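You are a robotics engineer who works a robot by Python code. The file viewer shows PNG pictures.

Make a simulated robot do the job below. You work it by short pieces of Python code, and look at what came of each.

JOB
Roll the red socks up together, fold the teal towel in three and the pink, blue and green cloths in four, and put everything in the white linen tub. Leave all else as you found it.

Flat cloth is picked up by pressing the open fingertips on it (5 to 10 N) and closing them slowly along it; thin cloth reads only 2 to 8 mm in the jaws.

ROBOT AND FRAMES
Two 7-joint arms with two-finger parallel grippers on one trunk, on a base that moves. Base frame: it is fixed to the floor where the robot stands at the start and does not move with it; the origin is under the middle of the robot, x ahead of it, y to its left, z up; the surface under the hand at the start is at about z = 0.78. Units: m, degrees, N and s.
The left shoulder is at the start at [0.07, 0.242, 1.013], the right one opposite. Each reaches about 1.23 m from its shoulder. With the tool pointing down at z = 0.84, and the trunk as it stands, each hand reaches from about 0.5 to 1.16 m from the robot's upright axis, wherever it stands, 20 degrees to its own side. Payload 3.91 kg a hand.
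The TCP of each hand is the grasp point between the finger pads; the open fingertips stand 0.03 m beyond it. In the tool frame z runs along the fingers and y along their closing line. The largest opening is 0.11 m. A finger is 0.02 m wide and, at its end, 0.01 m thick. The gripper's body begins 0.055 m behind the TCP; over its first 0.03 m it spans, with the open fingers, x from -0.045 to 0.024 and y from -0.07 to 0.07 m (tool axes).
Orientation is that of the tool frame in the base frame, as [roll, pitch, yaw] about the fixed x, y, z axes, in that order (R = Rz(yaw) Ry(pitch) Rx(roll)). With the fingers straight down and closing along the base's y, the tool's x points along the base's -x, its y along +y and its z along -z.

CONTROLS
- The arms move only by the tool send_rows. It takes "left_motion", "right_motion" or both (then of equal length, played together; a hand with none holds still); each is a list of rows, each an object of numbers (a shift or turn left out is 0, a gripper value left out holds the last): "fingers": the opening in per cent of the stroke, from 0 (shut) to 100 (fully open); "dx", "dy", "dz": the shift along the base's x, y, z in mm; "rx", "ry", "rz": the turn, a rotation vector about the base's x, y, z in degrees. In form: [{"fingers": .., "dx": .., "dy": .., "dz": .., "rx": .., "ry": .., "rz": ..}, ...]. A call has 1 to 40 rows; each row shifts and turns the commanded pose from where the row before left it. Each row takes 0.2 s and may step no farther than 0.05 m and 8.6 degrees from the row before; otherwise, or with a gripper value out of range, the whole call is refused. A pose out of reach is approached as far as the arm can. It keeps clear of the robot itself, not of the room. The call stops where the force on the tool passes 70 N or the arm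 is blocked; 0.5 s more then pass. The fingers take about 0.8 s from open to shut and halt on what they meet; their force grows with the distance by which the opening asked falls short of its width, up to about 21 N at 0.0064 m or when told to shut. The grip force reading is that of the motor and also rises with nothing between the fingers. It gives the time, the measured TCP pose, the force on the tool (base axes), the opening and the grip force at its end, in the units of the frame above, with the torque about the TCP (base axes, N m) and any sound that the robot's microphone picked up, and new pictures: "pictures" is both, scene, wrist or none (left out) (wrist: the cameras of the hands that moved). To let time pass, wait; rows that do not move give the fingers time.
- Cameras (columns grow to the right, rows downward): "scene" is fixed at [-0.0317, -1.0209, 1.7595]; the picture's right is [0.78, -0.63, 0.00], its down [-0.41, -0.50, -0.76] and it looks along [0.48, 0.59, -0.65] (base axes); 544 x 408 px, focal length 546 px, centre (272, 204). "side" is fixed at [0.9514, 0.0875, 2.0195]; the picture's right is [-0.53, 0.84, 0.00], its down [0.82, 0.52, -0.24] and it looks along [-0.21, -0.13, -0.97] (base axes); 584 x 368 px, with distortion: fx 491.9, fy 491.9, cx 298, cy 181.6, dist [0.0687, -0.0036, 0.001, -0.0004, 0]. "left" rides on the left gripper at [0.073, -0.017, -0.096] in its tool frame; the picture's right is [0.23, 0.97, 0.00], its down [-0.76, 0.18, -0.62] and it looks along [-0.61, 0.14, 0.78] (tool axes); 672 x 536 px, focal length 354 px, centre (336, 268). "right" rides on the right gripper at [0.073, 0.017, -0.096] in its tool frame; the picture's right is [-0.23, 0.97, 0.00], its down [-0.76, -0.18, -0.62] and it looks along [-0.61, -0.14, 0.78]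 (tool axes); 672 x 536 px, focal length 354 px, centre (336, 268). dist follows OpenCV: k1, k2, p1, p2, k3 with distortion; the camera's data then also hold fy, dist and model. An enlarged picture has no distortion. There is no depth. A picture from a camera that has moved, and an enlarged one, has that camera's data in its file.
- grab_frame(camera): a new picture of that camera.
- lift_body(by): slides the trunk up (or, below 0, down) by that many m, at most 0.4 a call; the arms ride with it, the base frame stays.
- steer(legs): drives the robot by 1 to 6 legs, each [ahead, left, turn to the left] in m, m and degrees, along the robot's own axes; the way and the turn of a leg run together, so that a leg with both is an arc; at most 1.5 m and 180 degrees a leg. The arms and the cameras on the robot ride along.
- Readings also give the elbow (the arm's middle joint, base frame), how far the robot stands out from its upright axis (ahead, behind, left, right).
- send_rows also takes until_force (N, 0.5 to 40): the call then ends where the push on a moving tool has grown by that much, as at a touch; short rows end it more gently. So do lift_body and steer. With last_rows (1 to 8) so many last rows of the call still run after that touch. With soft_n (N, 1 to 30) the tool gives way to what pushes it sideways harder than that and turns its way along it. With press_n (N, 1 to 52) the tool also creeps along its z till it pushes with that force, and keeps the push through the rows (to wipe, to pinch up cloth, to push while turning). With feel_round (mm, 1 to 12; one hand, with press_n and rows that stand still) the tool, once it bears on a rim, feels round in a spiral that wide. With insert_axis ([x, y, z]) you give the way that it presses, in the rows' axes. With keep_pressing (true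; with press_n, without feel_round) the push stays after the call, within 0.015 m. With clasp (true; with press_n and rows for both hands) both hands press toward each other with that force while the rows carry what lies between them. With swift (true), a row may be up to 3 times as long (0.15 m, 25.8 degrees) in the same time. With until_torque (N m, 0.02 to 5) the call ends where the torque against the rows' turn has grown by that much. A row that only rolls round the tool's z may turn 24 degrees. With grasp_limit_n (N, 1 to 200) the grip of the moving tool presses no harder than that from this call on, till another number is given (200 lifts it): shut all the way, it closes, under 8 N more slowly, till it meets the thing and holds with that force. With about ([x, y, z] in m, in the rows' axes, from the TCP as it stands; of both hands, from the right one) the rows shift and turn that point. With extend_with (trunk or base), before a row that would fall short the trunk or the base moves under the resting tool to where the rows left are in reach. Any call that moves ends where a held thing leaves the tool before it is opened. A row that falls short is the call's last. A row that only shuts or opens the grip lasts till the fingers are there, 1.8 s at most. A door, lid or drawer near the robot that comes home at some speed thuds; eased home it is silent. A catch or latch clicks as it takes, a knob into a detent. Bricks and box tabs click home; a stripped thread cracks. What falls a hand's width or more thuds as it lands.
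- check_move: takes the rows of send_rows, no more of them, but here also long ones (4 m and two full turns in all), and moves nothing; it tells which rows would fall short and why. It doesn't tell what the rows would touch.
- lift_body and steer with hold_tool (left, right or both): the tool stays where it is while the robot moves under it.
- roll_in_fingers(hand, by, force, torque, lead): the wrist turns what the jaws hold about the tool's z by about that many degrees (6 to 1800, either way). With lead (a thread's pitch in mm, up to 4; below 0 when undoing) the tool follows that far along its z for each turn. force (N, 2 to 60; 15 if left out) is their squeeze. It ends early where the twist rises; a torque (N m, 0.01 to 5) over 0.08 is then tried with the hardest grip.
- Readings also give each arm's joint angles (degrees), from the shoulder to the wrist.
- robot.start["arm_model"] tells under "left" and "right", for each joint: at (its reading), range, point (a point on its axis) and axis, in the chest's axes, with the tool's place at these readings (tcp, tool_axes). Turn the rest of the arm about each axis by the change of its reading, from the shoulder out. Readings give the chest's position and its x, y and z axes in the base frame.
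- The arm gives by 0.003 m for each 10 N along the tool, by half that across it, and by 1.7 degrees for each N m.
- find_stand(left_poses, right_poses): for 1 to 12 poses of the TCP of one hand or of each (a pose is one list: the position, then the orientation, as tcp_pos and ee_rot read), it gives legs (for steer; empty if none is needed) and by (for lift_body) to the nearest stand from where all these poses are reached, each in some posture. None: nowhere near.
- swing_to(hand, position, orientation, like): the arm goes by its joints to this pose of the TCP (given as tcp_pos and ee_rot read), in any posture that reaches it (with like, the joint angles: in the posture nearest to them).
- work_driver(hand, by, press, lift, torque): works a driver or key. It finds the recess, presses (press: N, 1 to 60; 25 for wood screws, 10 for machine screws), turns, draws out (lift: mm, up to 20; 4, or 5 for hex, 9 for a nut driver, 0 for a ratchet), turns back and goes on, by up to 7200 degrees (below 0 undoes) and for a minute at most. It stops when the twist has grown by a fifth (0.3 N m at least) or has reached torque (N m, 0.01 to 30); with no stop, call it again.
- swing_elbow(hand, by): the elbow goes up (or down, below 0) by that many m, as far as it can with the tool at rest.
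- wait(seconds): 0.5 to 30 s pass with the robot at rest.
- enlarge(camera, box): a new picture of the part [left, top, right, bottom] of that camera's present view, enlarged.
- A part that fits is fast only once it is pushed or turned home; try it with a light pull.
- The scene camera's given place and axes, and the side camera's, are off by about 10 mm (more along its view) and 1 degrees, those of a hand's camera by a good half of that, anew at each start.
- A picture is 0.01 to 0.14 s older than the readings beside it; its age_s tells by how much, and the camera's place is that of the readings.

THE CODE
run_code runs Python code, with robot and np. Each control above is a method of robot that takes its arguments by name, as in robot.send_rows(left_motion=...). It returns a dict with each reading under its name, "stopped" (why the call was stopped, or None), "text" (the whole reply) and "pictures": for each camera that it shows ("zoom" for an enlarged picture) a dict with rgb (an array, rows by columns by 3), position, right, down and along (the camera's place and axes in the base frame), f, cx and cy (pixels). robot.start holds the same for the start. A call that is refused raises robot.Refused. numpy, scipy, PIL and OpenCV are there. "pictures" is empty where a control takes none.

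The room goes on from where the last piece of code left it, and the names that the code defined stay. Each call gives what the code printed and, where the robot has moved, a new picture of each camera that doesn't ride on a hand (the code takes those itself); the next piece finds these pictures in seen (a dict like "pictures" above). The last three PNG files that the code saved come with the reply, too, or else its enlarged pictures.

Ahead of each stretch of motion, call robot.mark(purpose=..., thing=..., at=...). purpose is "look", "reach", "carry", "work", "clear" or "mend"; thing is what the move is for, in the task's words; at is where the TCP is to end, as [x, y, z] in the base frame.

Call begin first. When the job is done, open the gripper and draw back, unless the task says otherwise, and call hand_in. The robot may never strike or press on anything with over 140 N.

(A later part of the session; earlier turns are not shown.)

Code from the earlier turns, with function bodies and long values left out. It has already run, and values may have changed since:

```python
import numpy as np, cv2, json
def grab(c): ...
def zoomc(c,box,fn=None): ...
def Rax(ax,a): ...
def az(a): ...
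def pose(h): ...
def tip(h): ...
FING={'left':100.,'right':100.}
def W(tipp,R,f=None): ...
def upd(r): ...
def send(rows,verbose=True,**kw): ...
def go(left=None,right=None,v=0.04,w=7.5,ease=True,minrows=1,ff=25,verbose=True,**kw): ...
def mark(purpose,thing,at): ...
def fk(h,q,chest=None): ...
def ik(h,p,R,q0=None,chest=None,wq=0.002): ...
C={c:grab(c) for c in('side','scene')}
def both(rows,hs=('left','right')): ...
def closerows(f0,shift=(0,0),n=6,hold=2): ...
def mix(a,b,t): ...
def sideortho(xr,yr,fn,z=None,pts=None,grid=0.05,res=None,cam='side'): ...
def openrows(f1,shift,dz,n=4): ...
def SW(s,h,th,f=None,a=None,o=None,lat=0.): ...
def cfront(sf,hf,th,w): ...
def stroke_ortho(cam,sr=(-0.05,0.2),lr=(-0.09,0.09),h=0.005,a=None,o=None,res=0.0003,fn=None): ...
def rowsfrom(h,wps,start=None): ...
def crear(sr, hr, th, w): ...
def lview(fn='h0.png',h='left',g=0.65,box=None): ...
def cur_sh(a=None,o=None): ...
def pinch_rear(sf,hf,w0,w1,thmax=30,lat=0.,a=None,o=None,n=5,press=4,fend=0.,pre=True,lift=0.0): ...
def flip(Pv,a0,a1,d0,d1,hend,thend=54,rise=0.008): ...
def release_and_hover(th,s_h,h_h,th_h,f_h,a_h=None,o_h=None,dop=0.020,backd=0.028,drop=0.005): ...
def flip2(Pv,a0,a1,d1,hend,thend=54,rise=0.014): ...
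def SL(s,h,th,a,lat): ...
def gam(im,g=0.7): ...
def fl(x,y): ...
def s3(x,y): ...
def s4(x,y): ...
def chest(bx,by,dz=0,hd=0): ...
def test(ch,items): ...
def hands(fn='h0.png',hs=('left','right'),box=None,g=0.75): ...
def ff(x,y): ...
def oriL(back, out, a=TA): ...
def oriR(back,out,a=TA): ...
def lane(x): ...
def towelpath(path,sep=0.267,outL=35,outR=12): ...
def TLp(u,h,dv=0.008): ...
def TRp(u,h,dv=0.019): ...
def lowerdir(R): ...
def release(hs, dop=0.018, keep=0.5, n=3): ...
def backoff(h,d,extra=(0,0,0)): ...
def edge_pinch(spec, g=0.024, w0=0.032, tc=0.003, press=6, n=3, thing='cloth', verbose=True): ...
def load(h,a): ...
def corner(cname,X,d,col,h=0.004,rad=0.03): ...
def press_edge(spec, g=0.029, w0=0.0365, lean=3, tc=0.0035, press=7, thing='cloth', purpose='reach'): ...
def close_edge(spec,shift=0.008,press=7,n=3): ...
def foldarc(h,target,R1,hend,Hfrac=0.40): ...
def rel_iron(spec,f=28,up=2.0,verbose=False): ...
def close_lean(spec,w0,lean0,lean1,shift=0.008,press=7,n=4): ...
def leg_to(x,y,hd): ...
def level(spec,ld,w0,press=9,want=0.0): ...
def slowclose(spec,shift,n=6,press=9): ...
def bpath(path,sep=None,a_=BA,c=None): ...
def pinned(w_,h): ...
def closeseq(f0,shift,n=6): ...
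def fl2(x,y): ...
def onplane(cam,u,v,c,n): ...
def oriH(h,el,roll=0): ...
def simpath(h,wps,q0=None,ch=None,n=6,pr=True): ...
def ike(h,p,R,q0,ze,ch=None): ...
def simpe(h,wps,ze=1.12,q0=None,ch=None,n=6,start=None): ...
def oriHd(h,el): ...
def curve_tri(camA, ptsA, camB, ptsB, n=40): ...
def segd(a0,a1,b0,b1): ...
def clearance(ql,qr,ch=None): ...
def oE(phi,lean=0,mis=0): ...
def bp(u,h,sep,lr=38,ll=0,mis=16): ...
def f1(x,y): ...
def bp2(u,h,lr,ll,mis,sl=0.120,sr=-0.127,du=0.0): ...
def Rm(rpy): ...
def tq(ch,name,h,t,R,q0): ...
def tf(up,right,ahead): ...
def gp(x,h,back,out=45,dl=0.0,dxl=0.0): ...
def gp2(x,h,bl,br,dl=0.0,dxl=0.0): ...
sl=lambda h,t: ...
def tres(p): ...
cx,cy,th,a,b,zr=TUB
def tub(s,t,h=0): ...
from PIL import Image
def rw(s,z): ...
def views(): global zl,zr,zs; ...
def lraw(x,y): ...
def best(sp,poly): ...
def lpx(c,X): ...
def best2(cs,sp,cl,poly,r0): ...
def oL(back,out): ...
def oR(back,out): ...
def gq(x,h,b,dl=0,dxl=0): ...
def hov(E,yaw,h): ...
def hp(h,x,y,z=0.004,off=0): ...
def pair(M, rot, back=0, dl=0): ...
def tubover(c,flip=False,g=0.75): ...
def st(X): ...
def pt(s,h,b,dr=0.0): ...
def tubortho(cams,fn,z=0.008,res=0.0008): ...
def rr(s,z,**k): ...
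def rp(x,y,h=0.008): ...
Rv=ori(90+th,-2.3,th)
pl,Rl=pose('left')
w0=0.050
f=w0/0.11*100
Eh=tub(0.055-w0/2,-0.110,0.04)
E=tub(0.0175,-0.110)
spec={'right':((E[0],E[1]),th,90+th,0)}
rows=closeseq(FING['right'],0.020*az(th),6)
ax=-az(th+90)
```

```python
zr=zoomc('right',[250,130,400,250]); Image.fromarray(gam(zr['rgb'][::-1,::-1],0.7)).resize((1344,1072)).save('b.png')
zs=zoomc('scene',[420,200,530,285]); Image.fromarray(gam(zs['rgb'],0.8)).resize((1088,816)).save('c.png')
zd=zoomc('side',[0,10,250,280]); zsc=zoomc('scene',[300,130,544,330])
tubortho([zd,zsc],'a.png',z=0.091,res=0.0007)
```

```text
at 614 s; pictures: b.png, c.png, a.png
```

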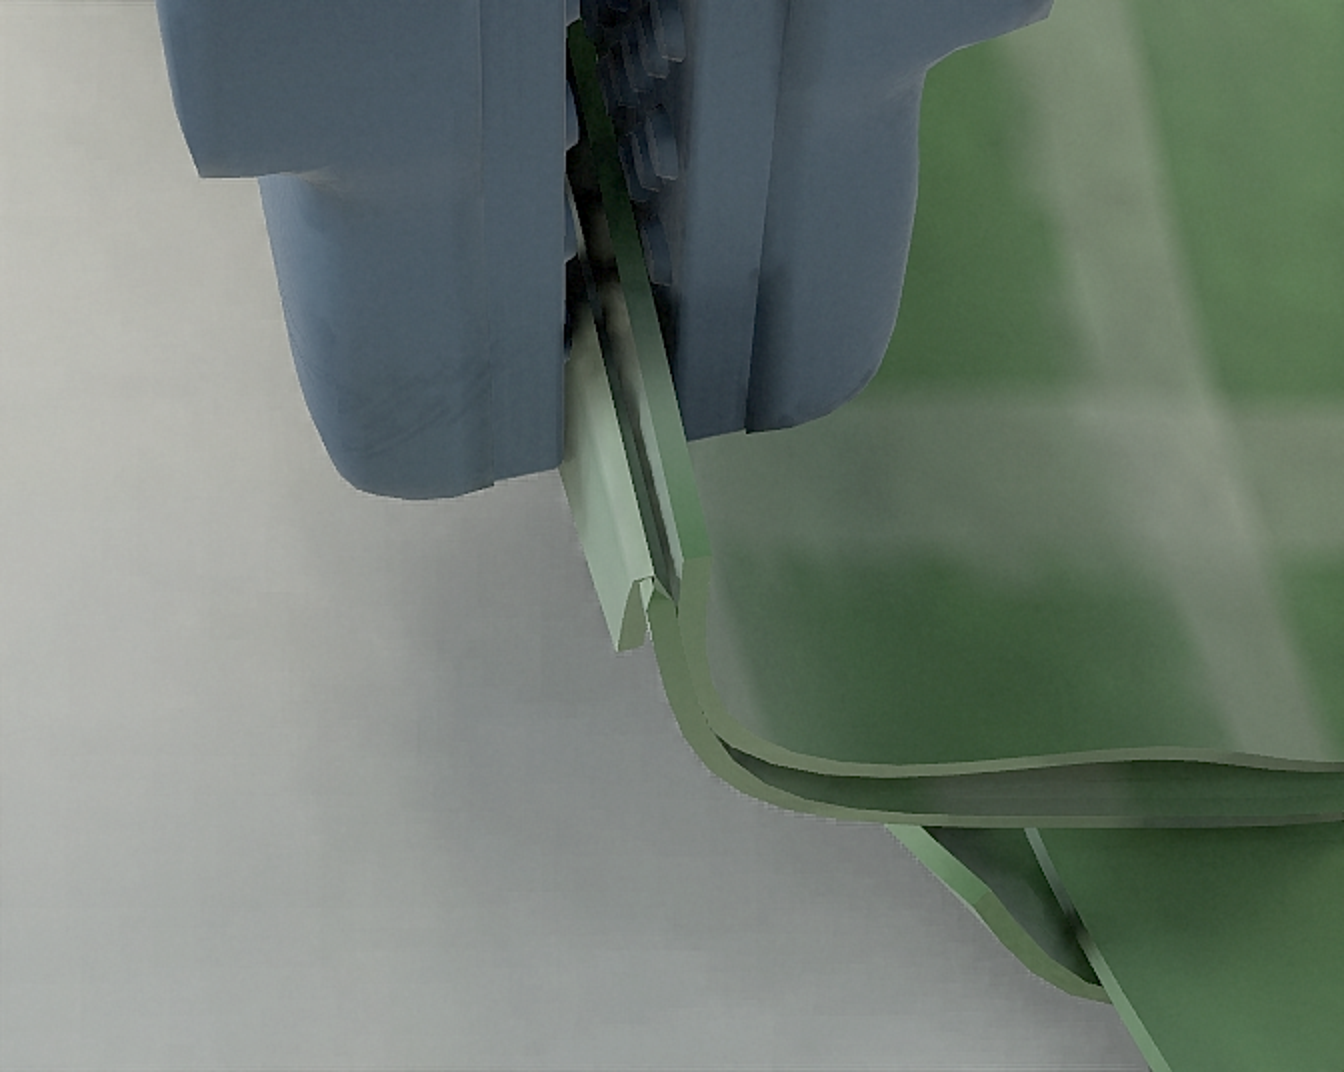

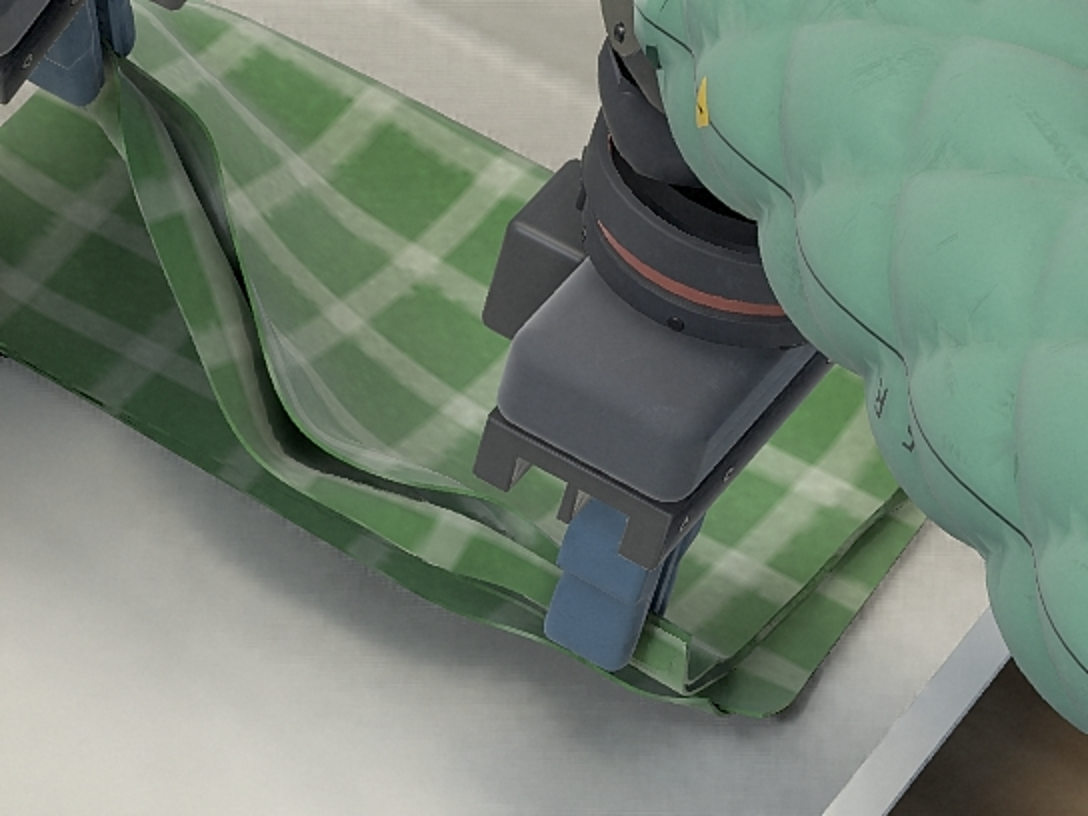

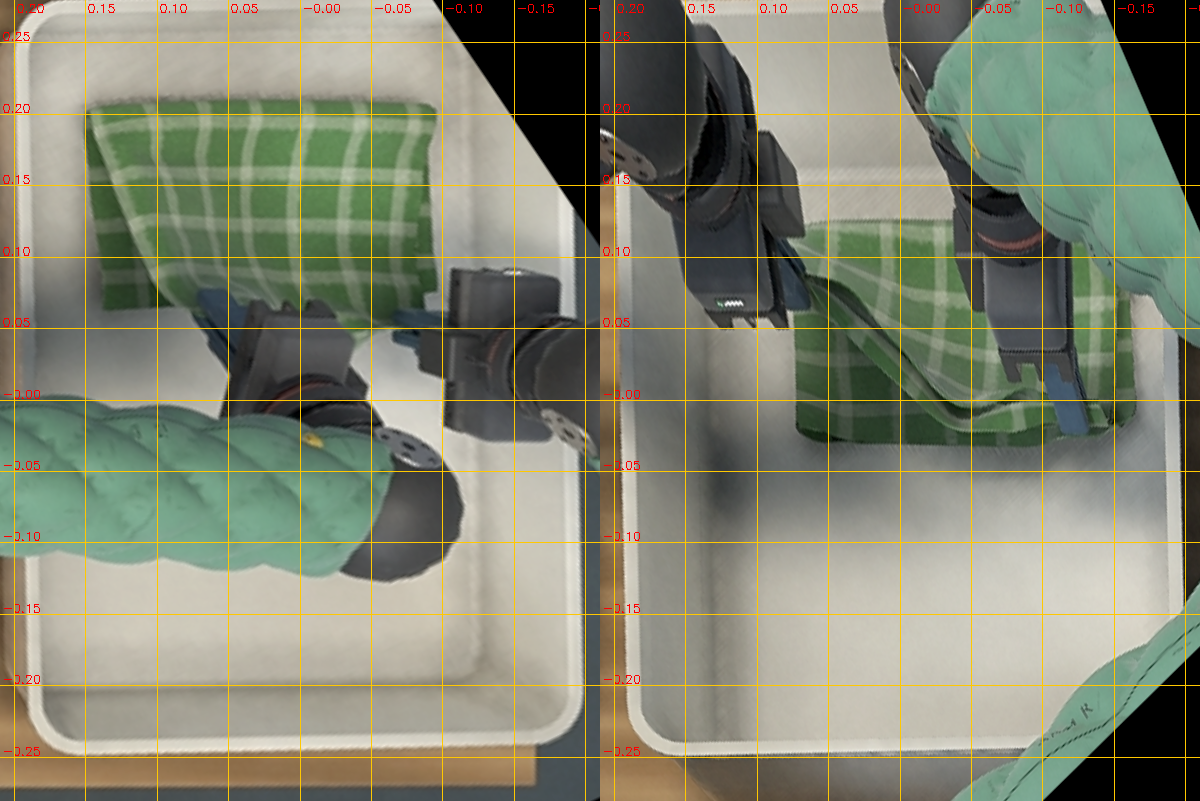

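```python
TUB0=(cx,cy,th)
cx,cy=tub(0.016,0.0)[:2]; th=th+1.5
zd=zoomc('side',[0,10,250,280]); zsc=zoomc('scene',[300,130,544,330]); C['left']=grab('left'); C['right']=grab('right')
tubortho([zd,zsc,C['left']],'a.png',z=0.009,res=0.0008)
Image.fromarray(np.hstack([tubover(zsc)[:368,:],tubover(zd)])).save('b.png')
print(st(tip('left')),st(tip('right')))
```

```text
Traceback (most recent call last):
  File "code219", line 6, in <module>
    Image.fromarray(np.hstack([tubover(zsc)[:368,:],tubover(zd)])).save('b.png')
                    ~~~~~~~~~^^^^^^^^^^^^^^^^^^^^^^^^^^^^^^^^^^^^
ValueError: all the input array dimensions except for the concatenation axis must match exactly, but along dimension 0, the array at index 0 has size 368 and the array at index 1 has size 372
at 614 s; pictures: a.png
```

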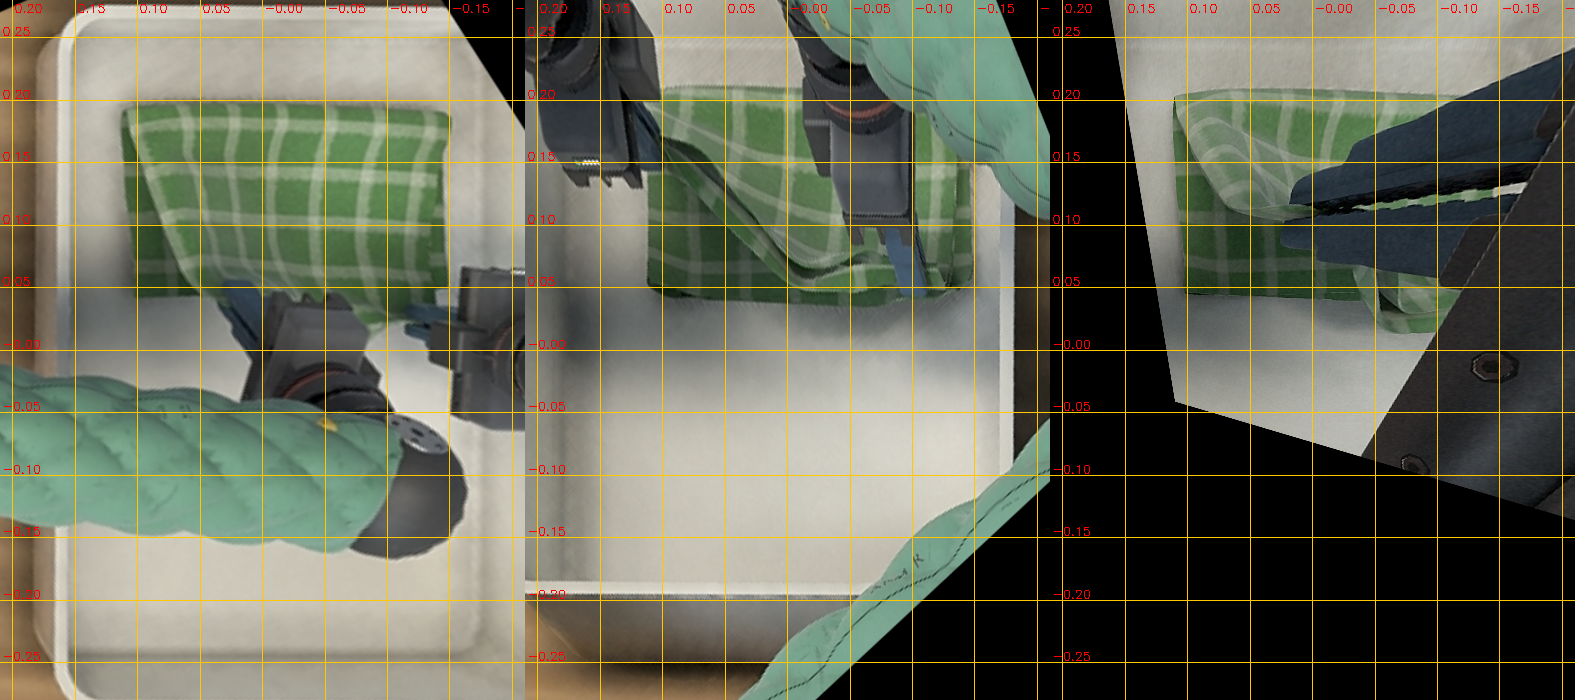

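```python
sep=0.203; tc=-0.018
def pt2(s,h,b,dl=0.0,sl=0.0):
    a,c=pair(tub(s,tc,h),th-90,b); return (a[0]+[0,0,dl]+sl*az(th),a[1],a[2]),c
P=[pt2(0.06,0.07,10,0.035,0.015),pt2(0.095,0.125,12,0.008,0.003)]
P[0]=((P[0][0][0]-0.01*az(th+90),pair(tub(0,0),th-90,20)[0][1],0),P[0][1])
mark('mend','green cloth',P[-1][0][0])
r=go(left=[p[0] for p in P],right=[p[1] for p in P],v=0.022)
hands('b.png')
zs=zoomc('scene',[390,160,544,295]); Image.fromarray(gam(zs['rgb'],0.8)).resize((1088,816)).save('c.png')
```

```text
rows 7 wall 11s
t 616.0 stopped None
  left tip [0.9595, -0.4483, 0.9124] rot [167.8, 0.2, 98.5] F [-0.3, -0.6, -0.2] op 0.0033 g 21.2 q [109.2, 18.9, -100.8, 96.9, 94.8, -83.2, 0.2]
  right tip [0.9852, -0.6502, 0.9043] rot [-168.1, 0.1, -81.9] F [0.7, 1.2, -0.3] op 0.0033 g 20.9 q [119.6, 49.1, -117.4, 102.2, -79.8, 72.1, 126.1]
   ["left joints allow a turn about the tool's z of: [170.0, -170.0]", "right joints allow a turn about the tool's z of: [50.0, -290.0]", 'stops so far: 1']
at 616 s; pictures: scene, side, b.png, c.png
```

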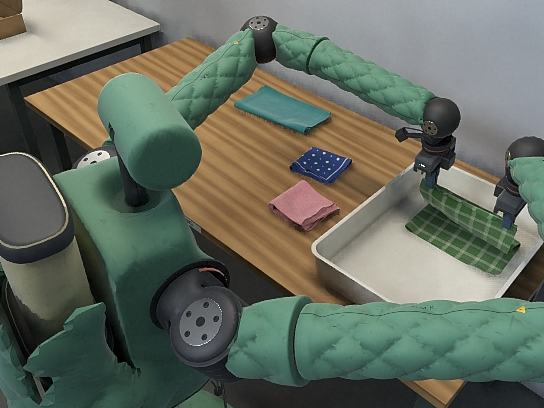

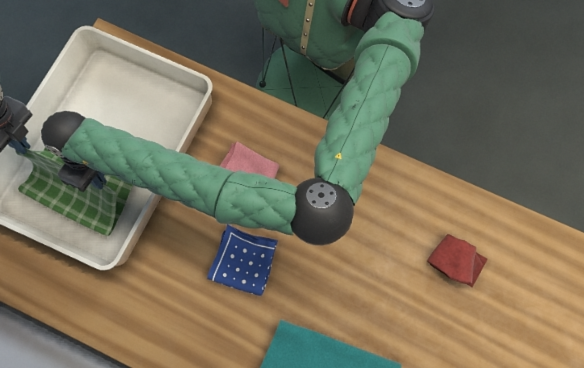

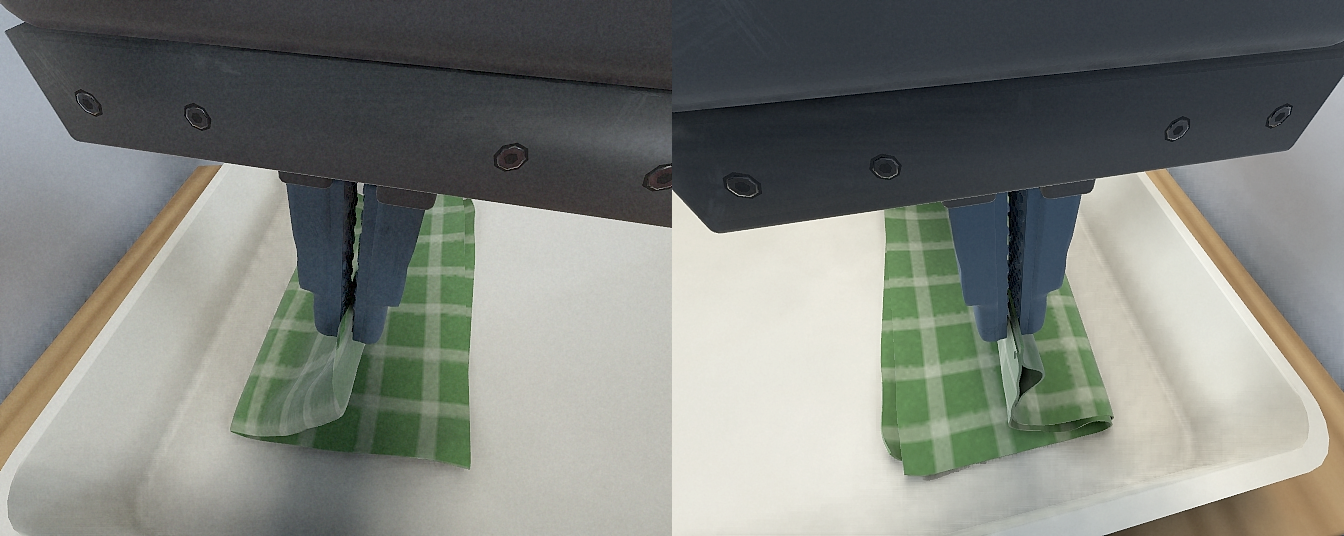

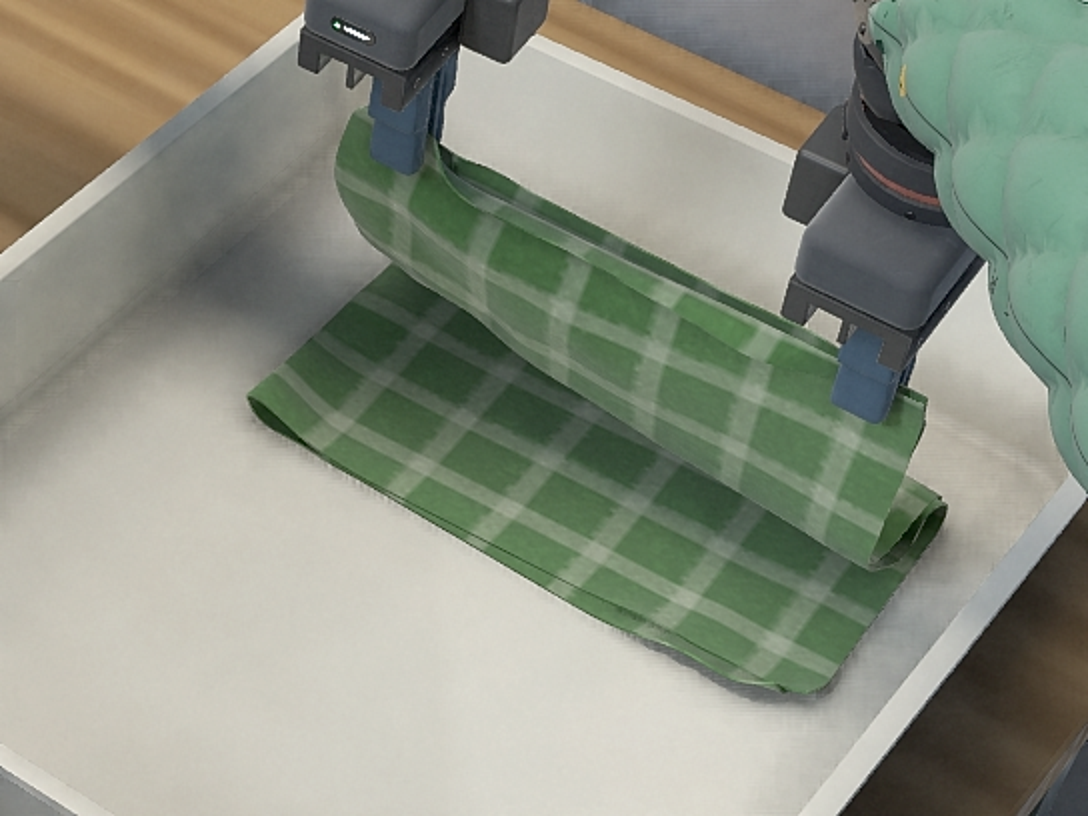

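```python
P=[pt2(0.14,0.205,11,0.003),pt2(0.182,0.272,10,0.003),pt2(0.212,0.236,11,0.003),pt2(0.230,0.178,12,0.003)]
mark('mend','green cloth',P[-1][0][0])
r=go(left=[p[0] for p in P],right=[p[1] for p in P],v=0.026)
hands('b.png')
tubortho([C['left'],C['right'],zoomc('scene',[300,130,544,320])],'a.png')
zs=zoomc('scene',[390,130,544,280]); Image.fromarray(gam(zs['rgb'],0.8)).resize((1088,816)).save('c.png')
```

```text
rows 13 wall 14s
t 619.2 stopped None
  left tip [1.0903, -0.4305, 0.9614] rot [168.1, 0.1, 97.7] F [-0.3, -0.2, 0.0] op 0.0033 g 20.9 q [108.9, 15.7, -100.0, 77.3, 96.8, -85.5, -17.0]
  right tip [1.1189, -0.6314, 0.9587] rot [-168.0, 0.1, -81.9] F [0.6, 0.8, -0.5] op 0.0033 g 20.9 q [116.3, 36.6, -114.3, 79.5, -73.6, 75.2, 115.6]
   ["left joints allow a turn about the tool's z of: [150.0, -190.0]", "right joints allow a turn about the tool's z of: [60.0, -280.0]", 'stops so far: 1']
at 620 s; pictures: scene, side, b.png, a.png, c.png
```

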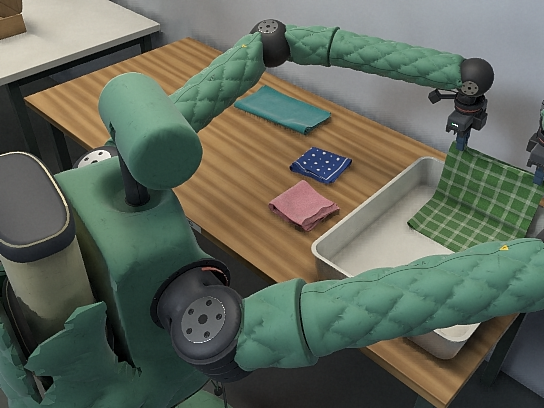

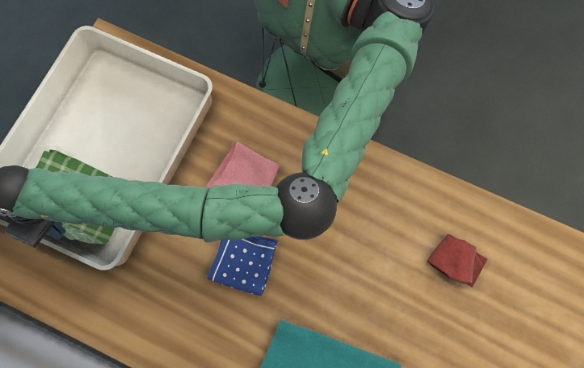

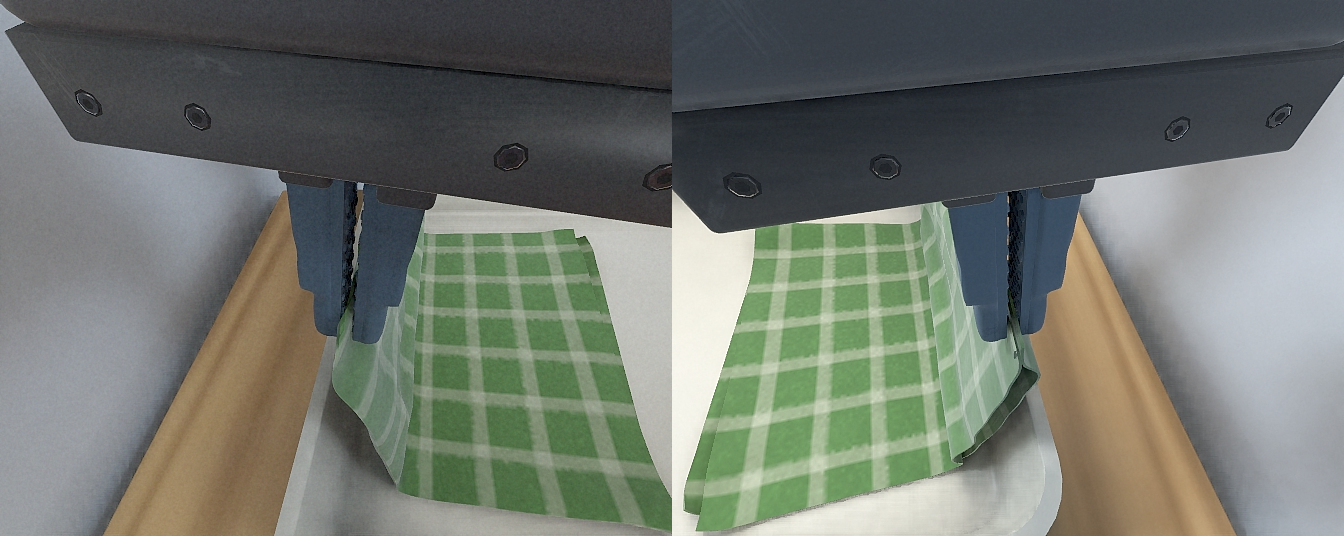

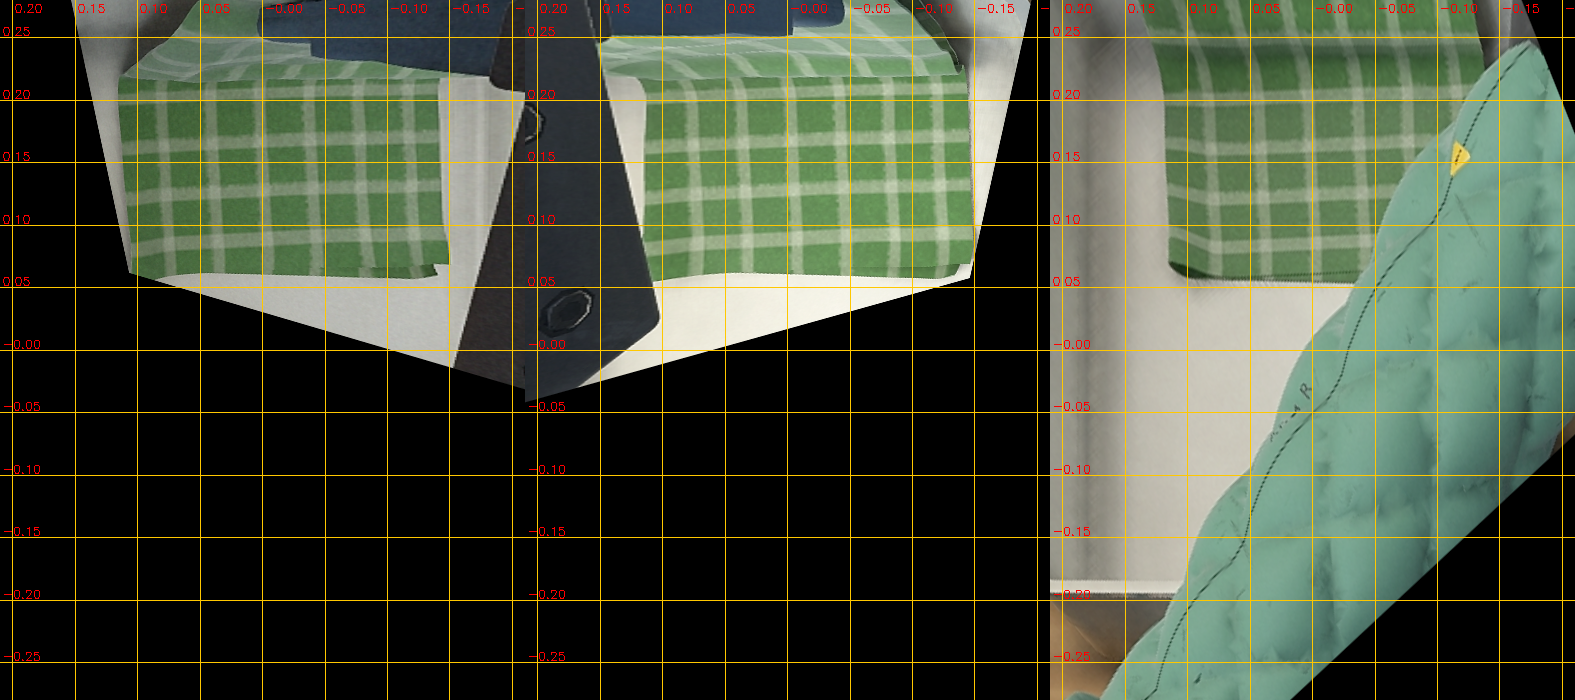

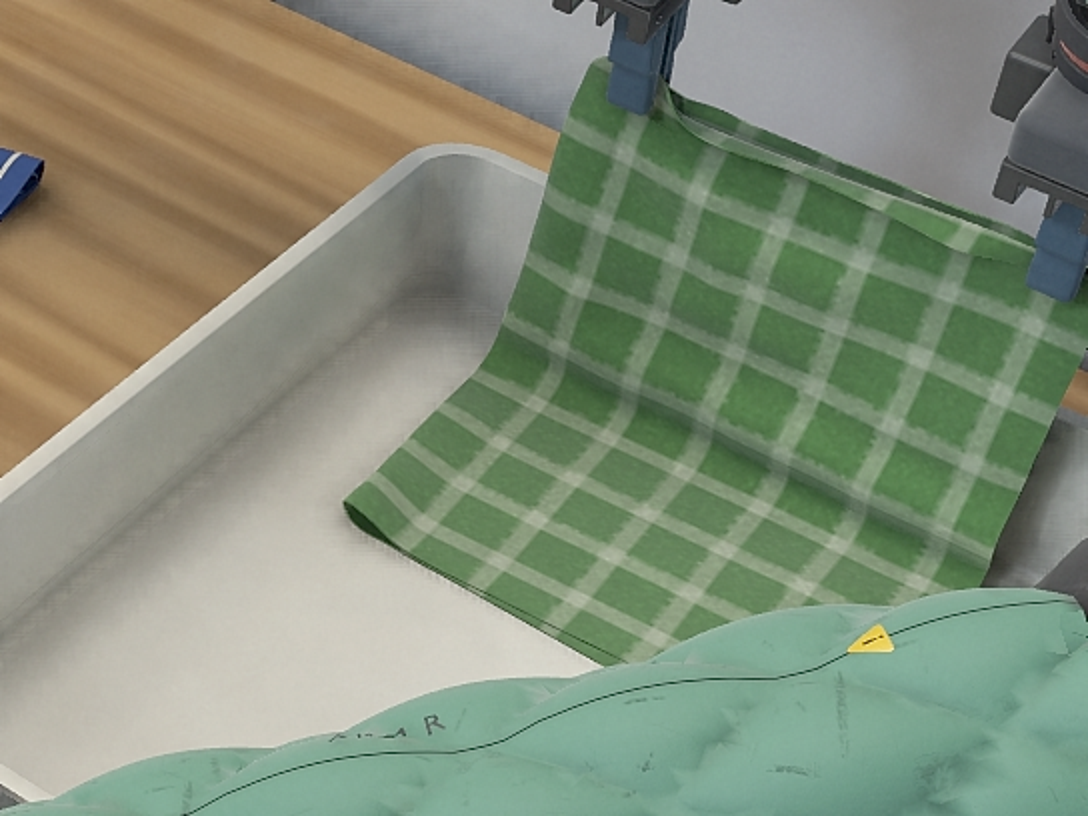

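```python
tc=-0.017
P=[pt2(0.224,0.156,13,0.003),pt2(0.195,0.125,16,0.002,-0.001),pt2(0.155,0.086,20,0.001,-0.002),pt2(0.117,0.050,24,0,-0.003),pt2(0.085,0.025,27,0,-0.004)]
mark('work','green cloth',P[-1][0][0])
r=go(left=[p[0] for p in P],right=[p[1] for p in P],v=0.022)
hands('c.png',box=[130,30,530,350])
mark('clear','green cloth',pose('left')[0])
r=send(both([dict(fingers=14.),dict(fingers=28.)]))
hands('b.png',box=[130,30,530,350])
tubortho([C['left'],C['right'],zoomc('side',[0,10,250,280])],'a.png',z=0.012)
```

```text
rows 12 wall 18s
t 622.6 stopped None
  left tip [0.9425, -0.4493, 0.8047] rot [153.2, -0.1, 98.5] F [-0.7, -1.1, 0.4] op 0.0033 g 20.9 q [106.9, 16.9, -109.6, 106.1, 74.4, -77.4, 15.3]
  right tip [0.9752, -0.6499, 0.8049] rot [-153.0, 0.1, -81.9] F [0.7, 0.7, -0.2] op 0.0033 g 20.4 q [114.3, 54.5, -121.4, 112.3, -102.4, 54.9, 139.2]
   ["left joints allow a turn about the tool's z of: [190.0, -180.0]", "right joints allow a turn about the tool's z of: [30.0, -310.0]", 'stops so far: 1']
rows 2 wall 6s
t 623.9 stopped None
  left tip [0.9428, -0.45, 0.8046] rot [153.0, 0.2, 98.5] F [-0.7, -0.3, 0.3] op 0.0303 g 0.1 q [106.9, 16.9, -109.6, 106.2, 74.0, -77.3, 15.5]
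  right tip [0.9748, -0.6501, 0.805] rot [-152.9, 0.1, -81.9] F [0.8, 0.6, -0.4] op 0.0303 g 0.0 q [114.3, 54.6, -121.3, 112.4, -102.6, 54.9, 139.3]
   ["left joints allow a turn about the tool's z of: [190.0, -180.0]", "right joints allow a turn about the tool's z of: [30.0, -310.0]", 'stops so far: 1']
at 624 s; pictures: scene, side, c.png, b.png, a.png
```

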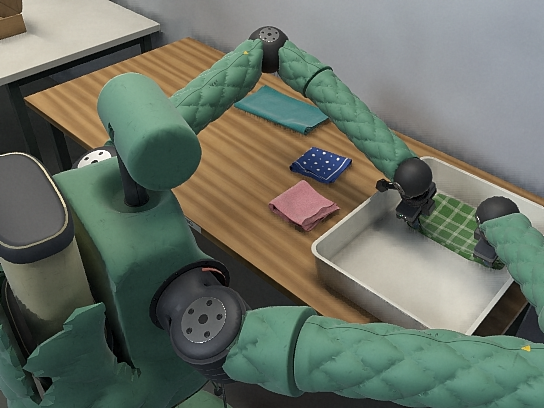

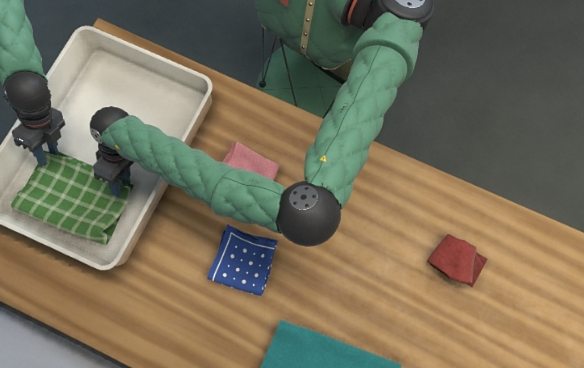

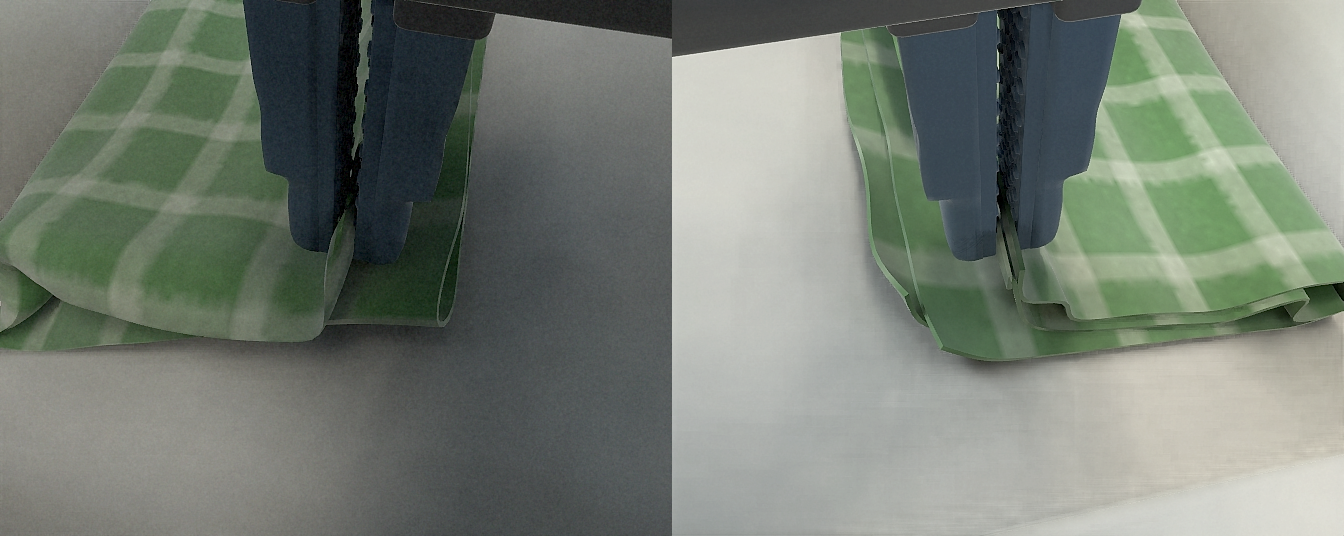

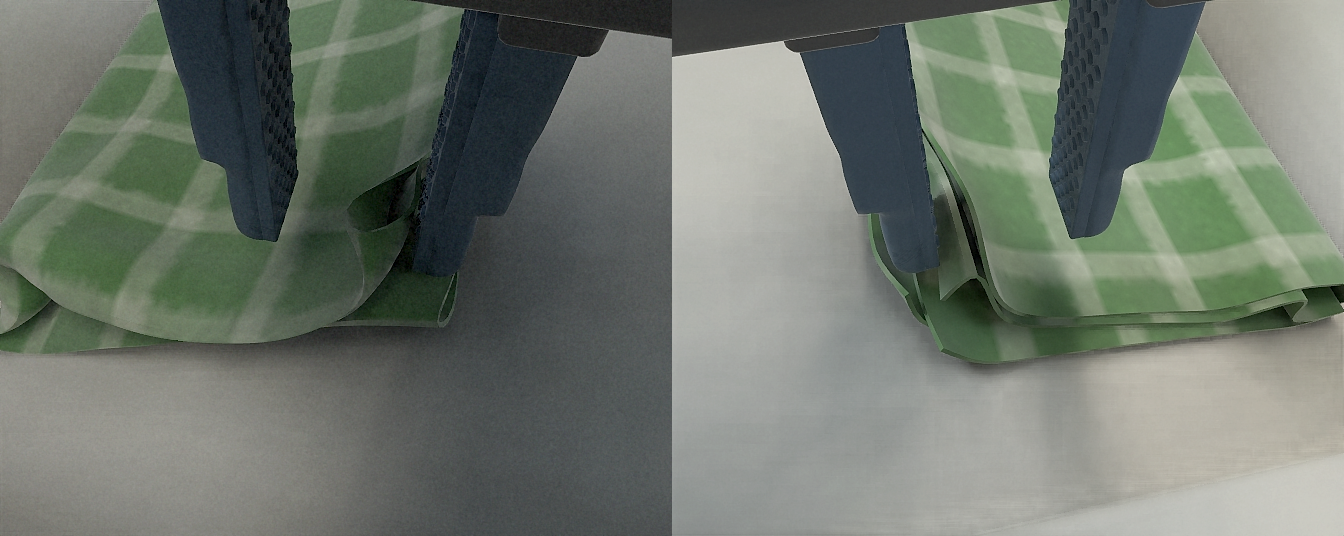

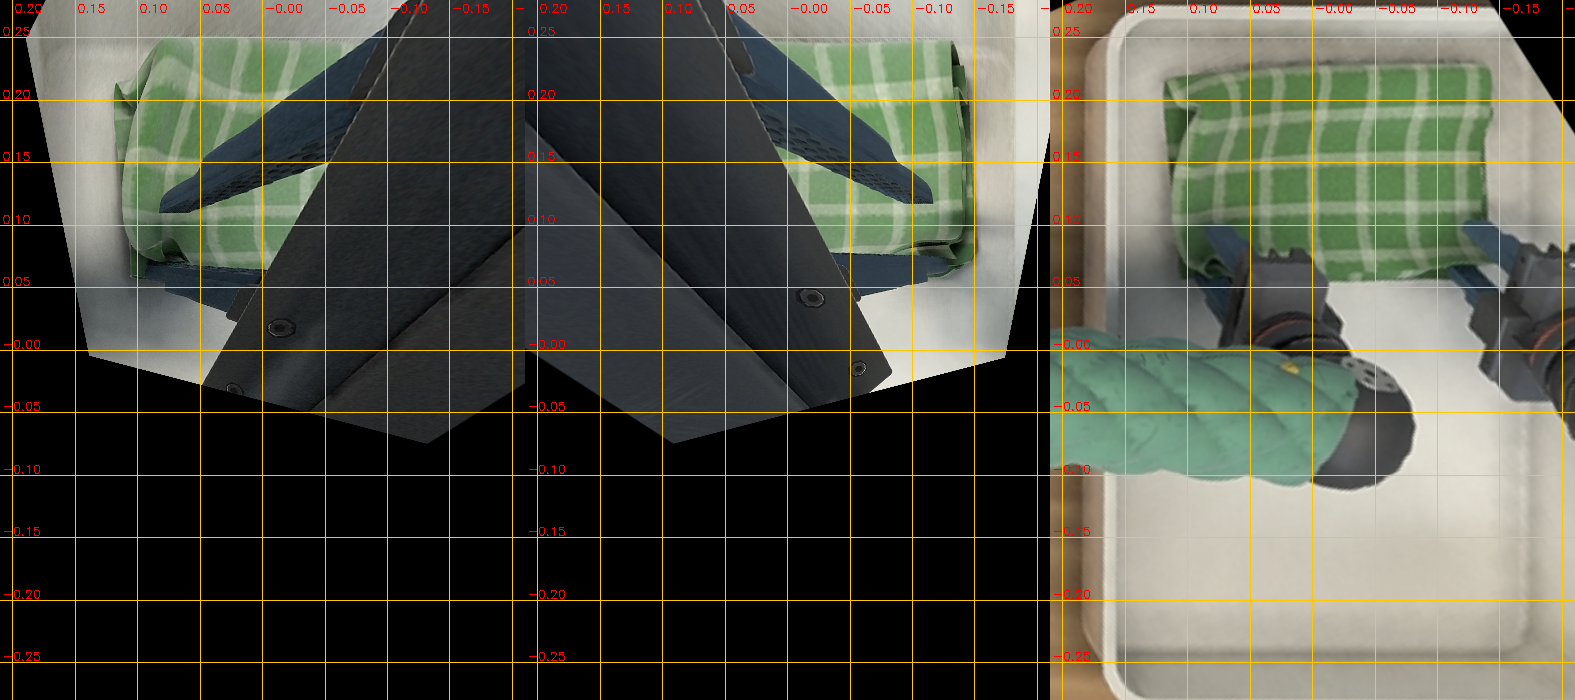

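```python
u=-az(th)*1000
mark('clear','green cloth',pose('left')[0]-0.02*az(th)+[0,0,0.045])
r=send(both([rr(0.006,0.002),rr(0.008,0.008),rr(0.006,0.015),rr(0.002,0.02)]))
hands('b.png')
tubortho([C['left'],C['right'],zoomc('side',[0,10,250,280])],'a.png',z=0.012)
zs=zoomc('scene',[390,160,544,295]); Image.fromarray(gam(zs['rgb'],0.8)).resize((1088,816)).save('c.png')
```

```text
rows 4 wall 3s
t 625.3 stopped None
  left tip [0.9207, -0.4526, 0.8501] rot [153.0, 0.2, 98.4] F [-0.8, -0.4, 0.4] op 0.0303 g 0.0 q [110.0, 17.3, -107.4, 108.4, 77.5, -79.6, 15.9]
  right tip [0.9534, -0.6535, 0.8496] rot [-152.9, 0.1, -81.9] F [0.9, 0.6, -0.4] op 0.0303 g 0.0 q [118.4, 56.6, -120.7, 115.0, -99.5, 58.1, 138.1]
   ["left joints allow a turn about the tool's z of: [180.0, -160.0]", "right joints allow a turn about the tool's z of: [30.0, -310.0]", 'stops so far: 1']
at 625 s; pictures: scene, side, b.png, a.png, c.png
```

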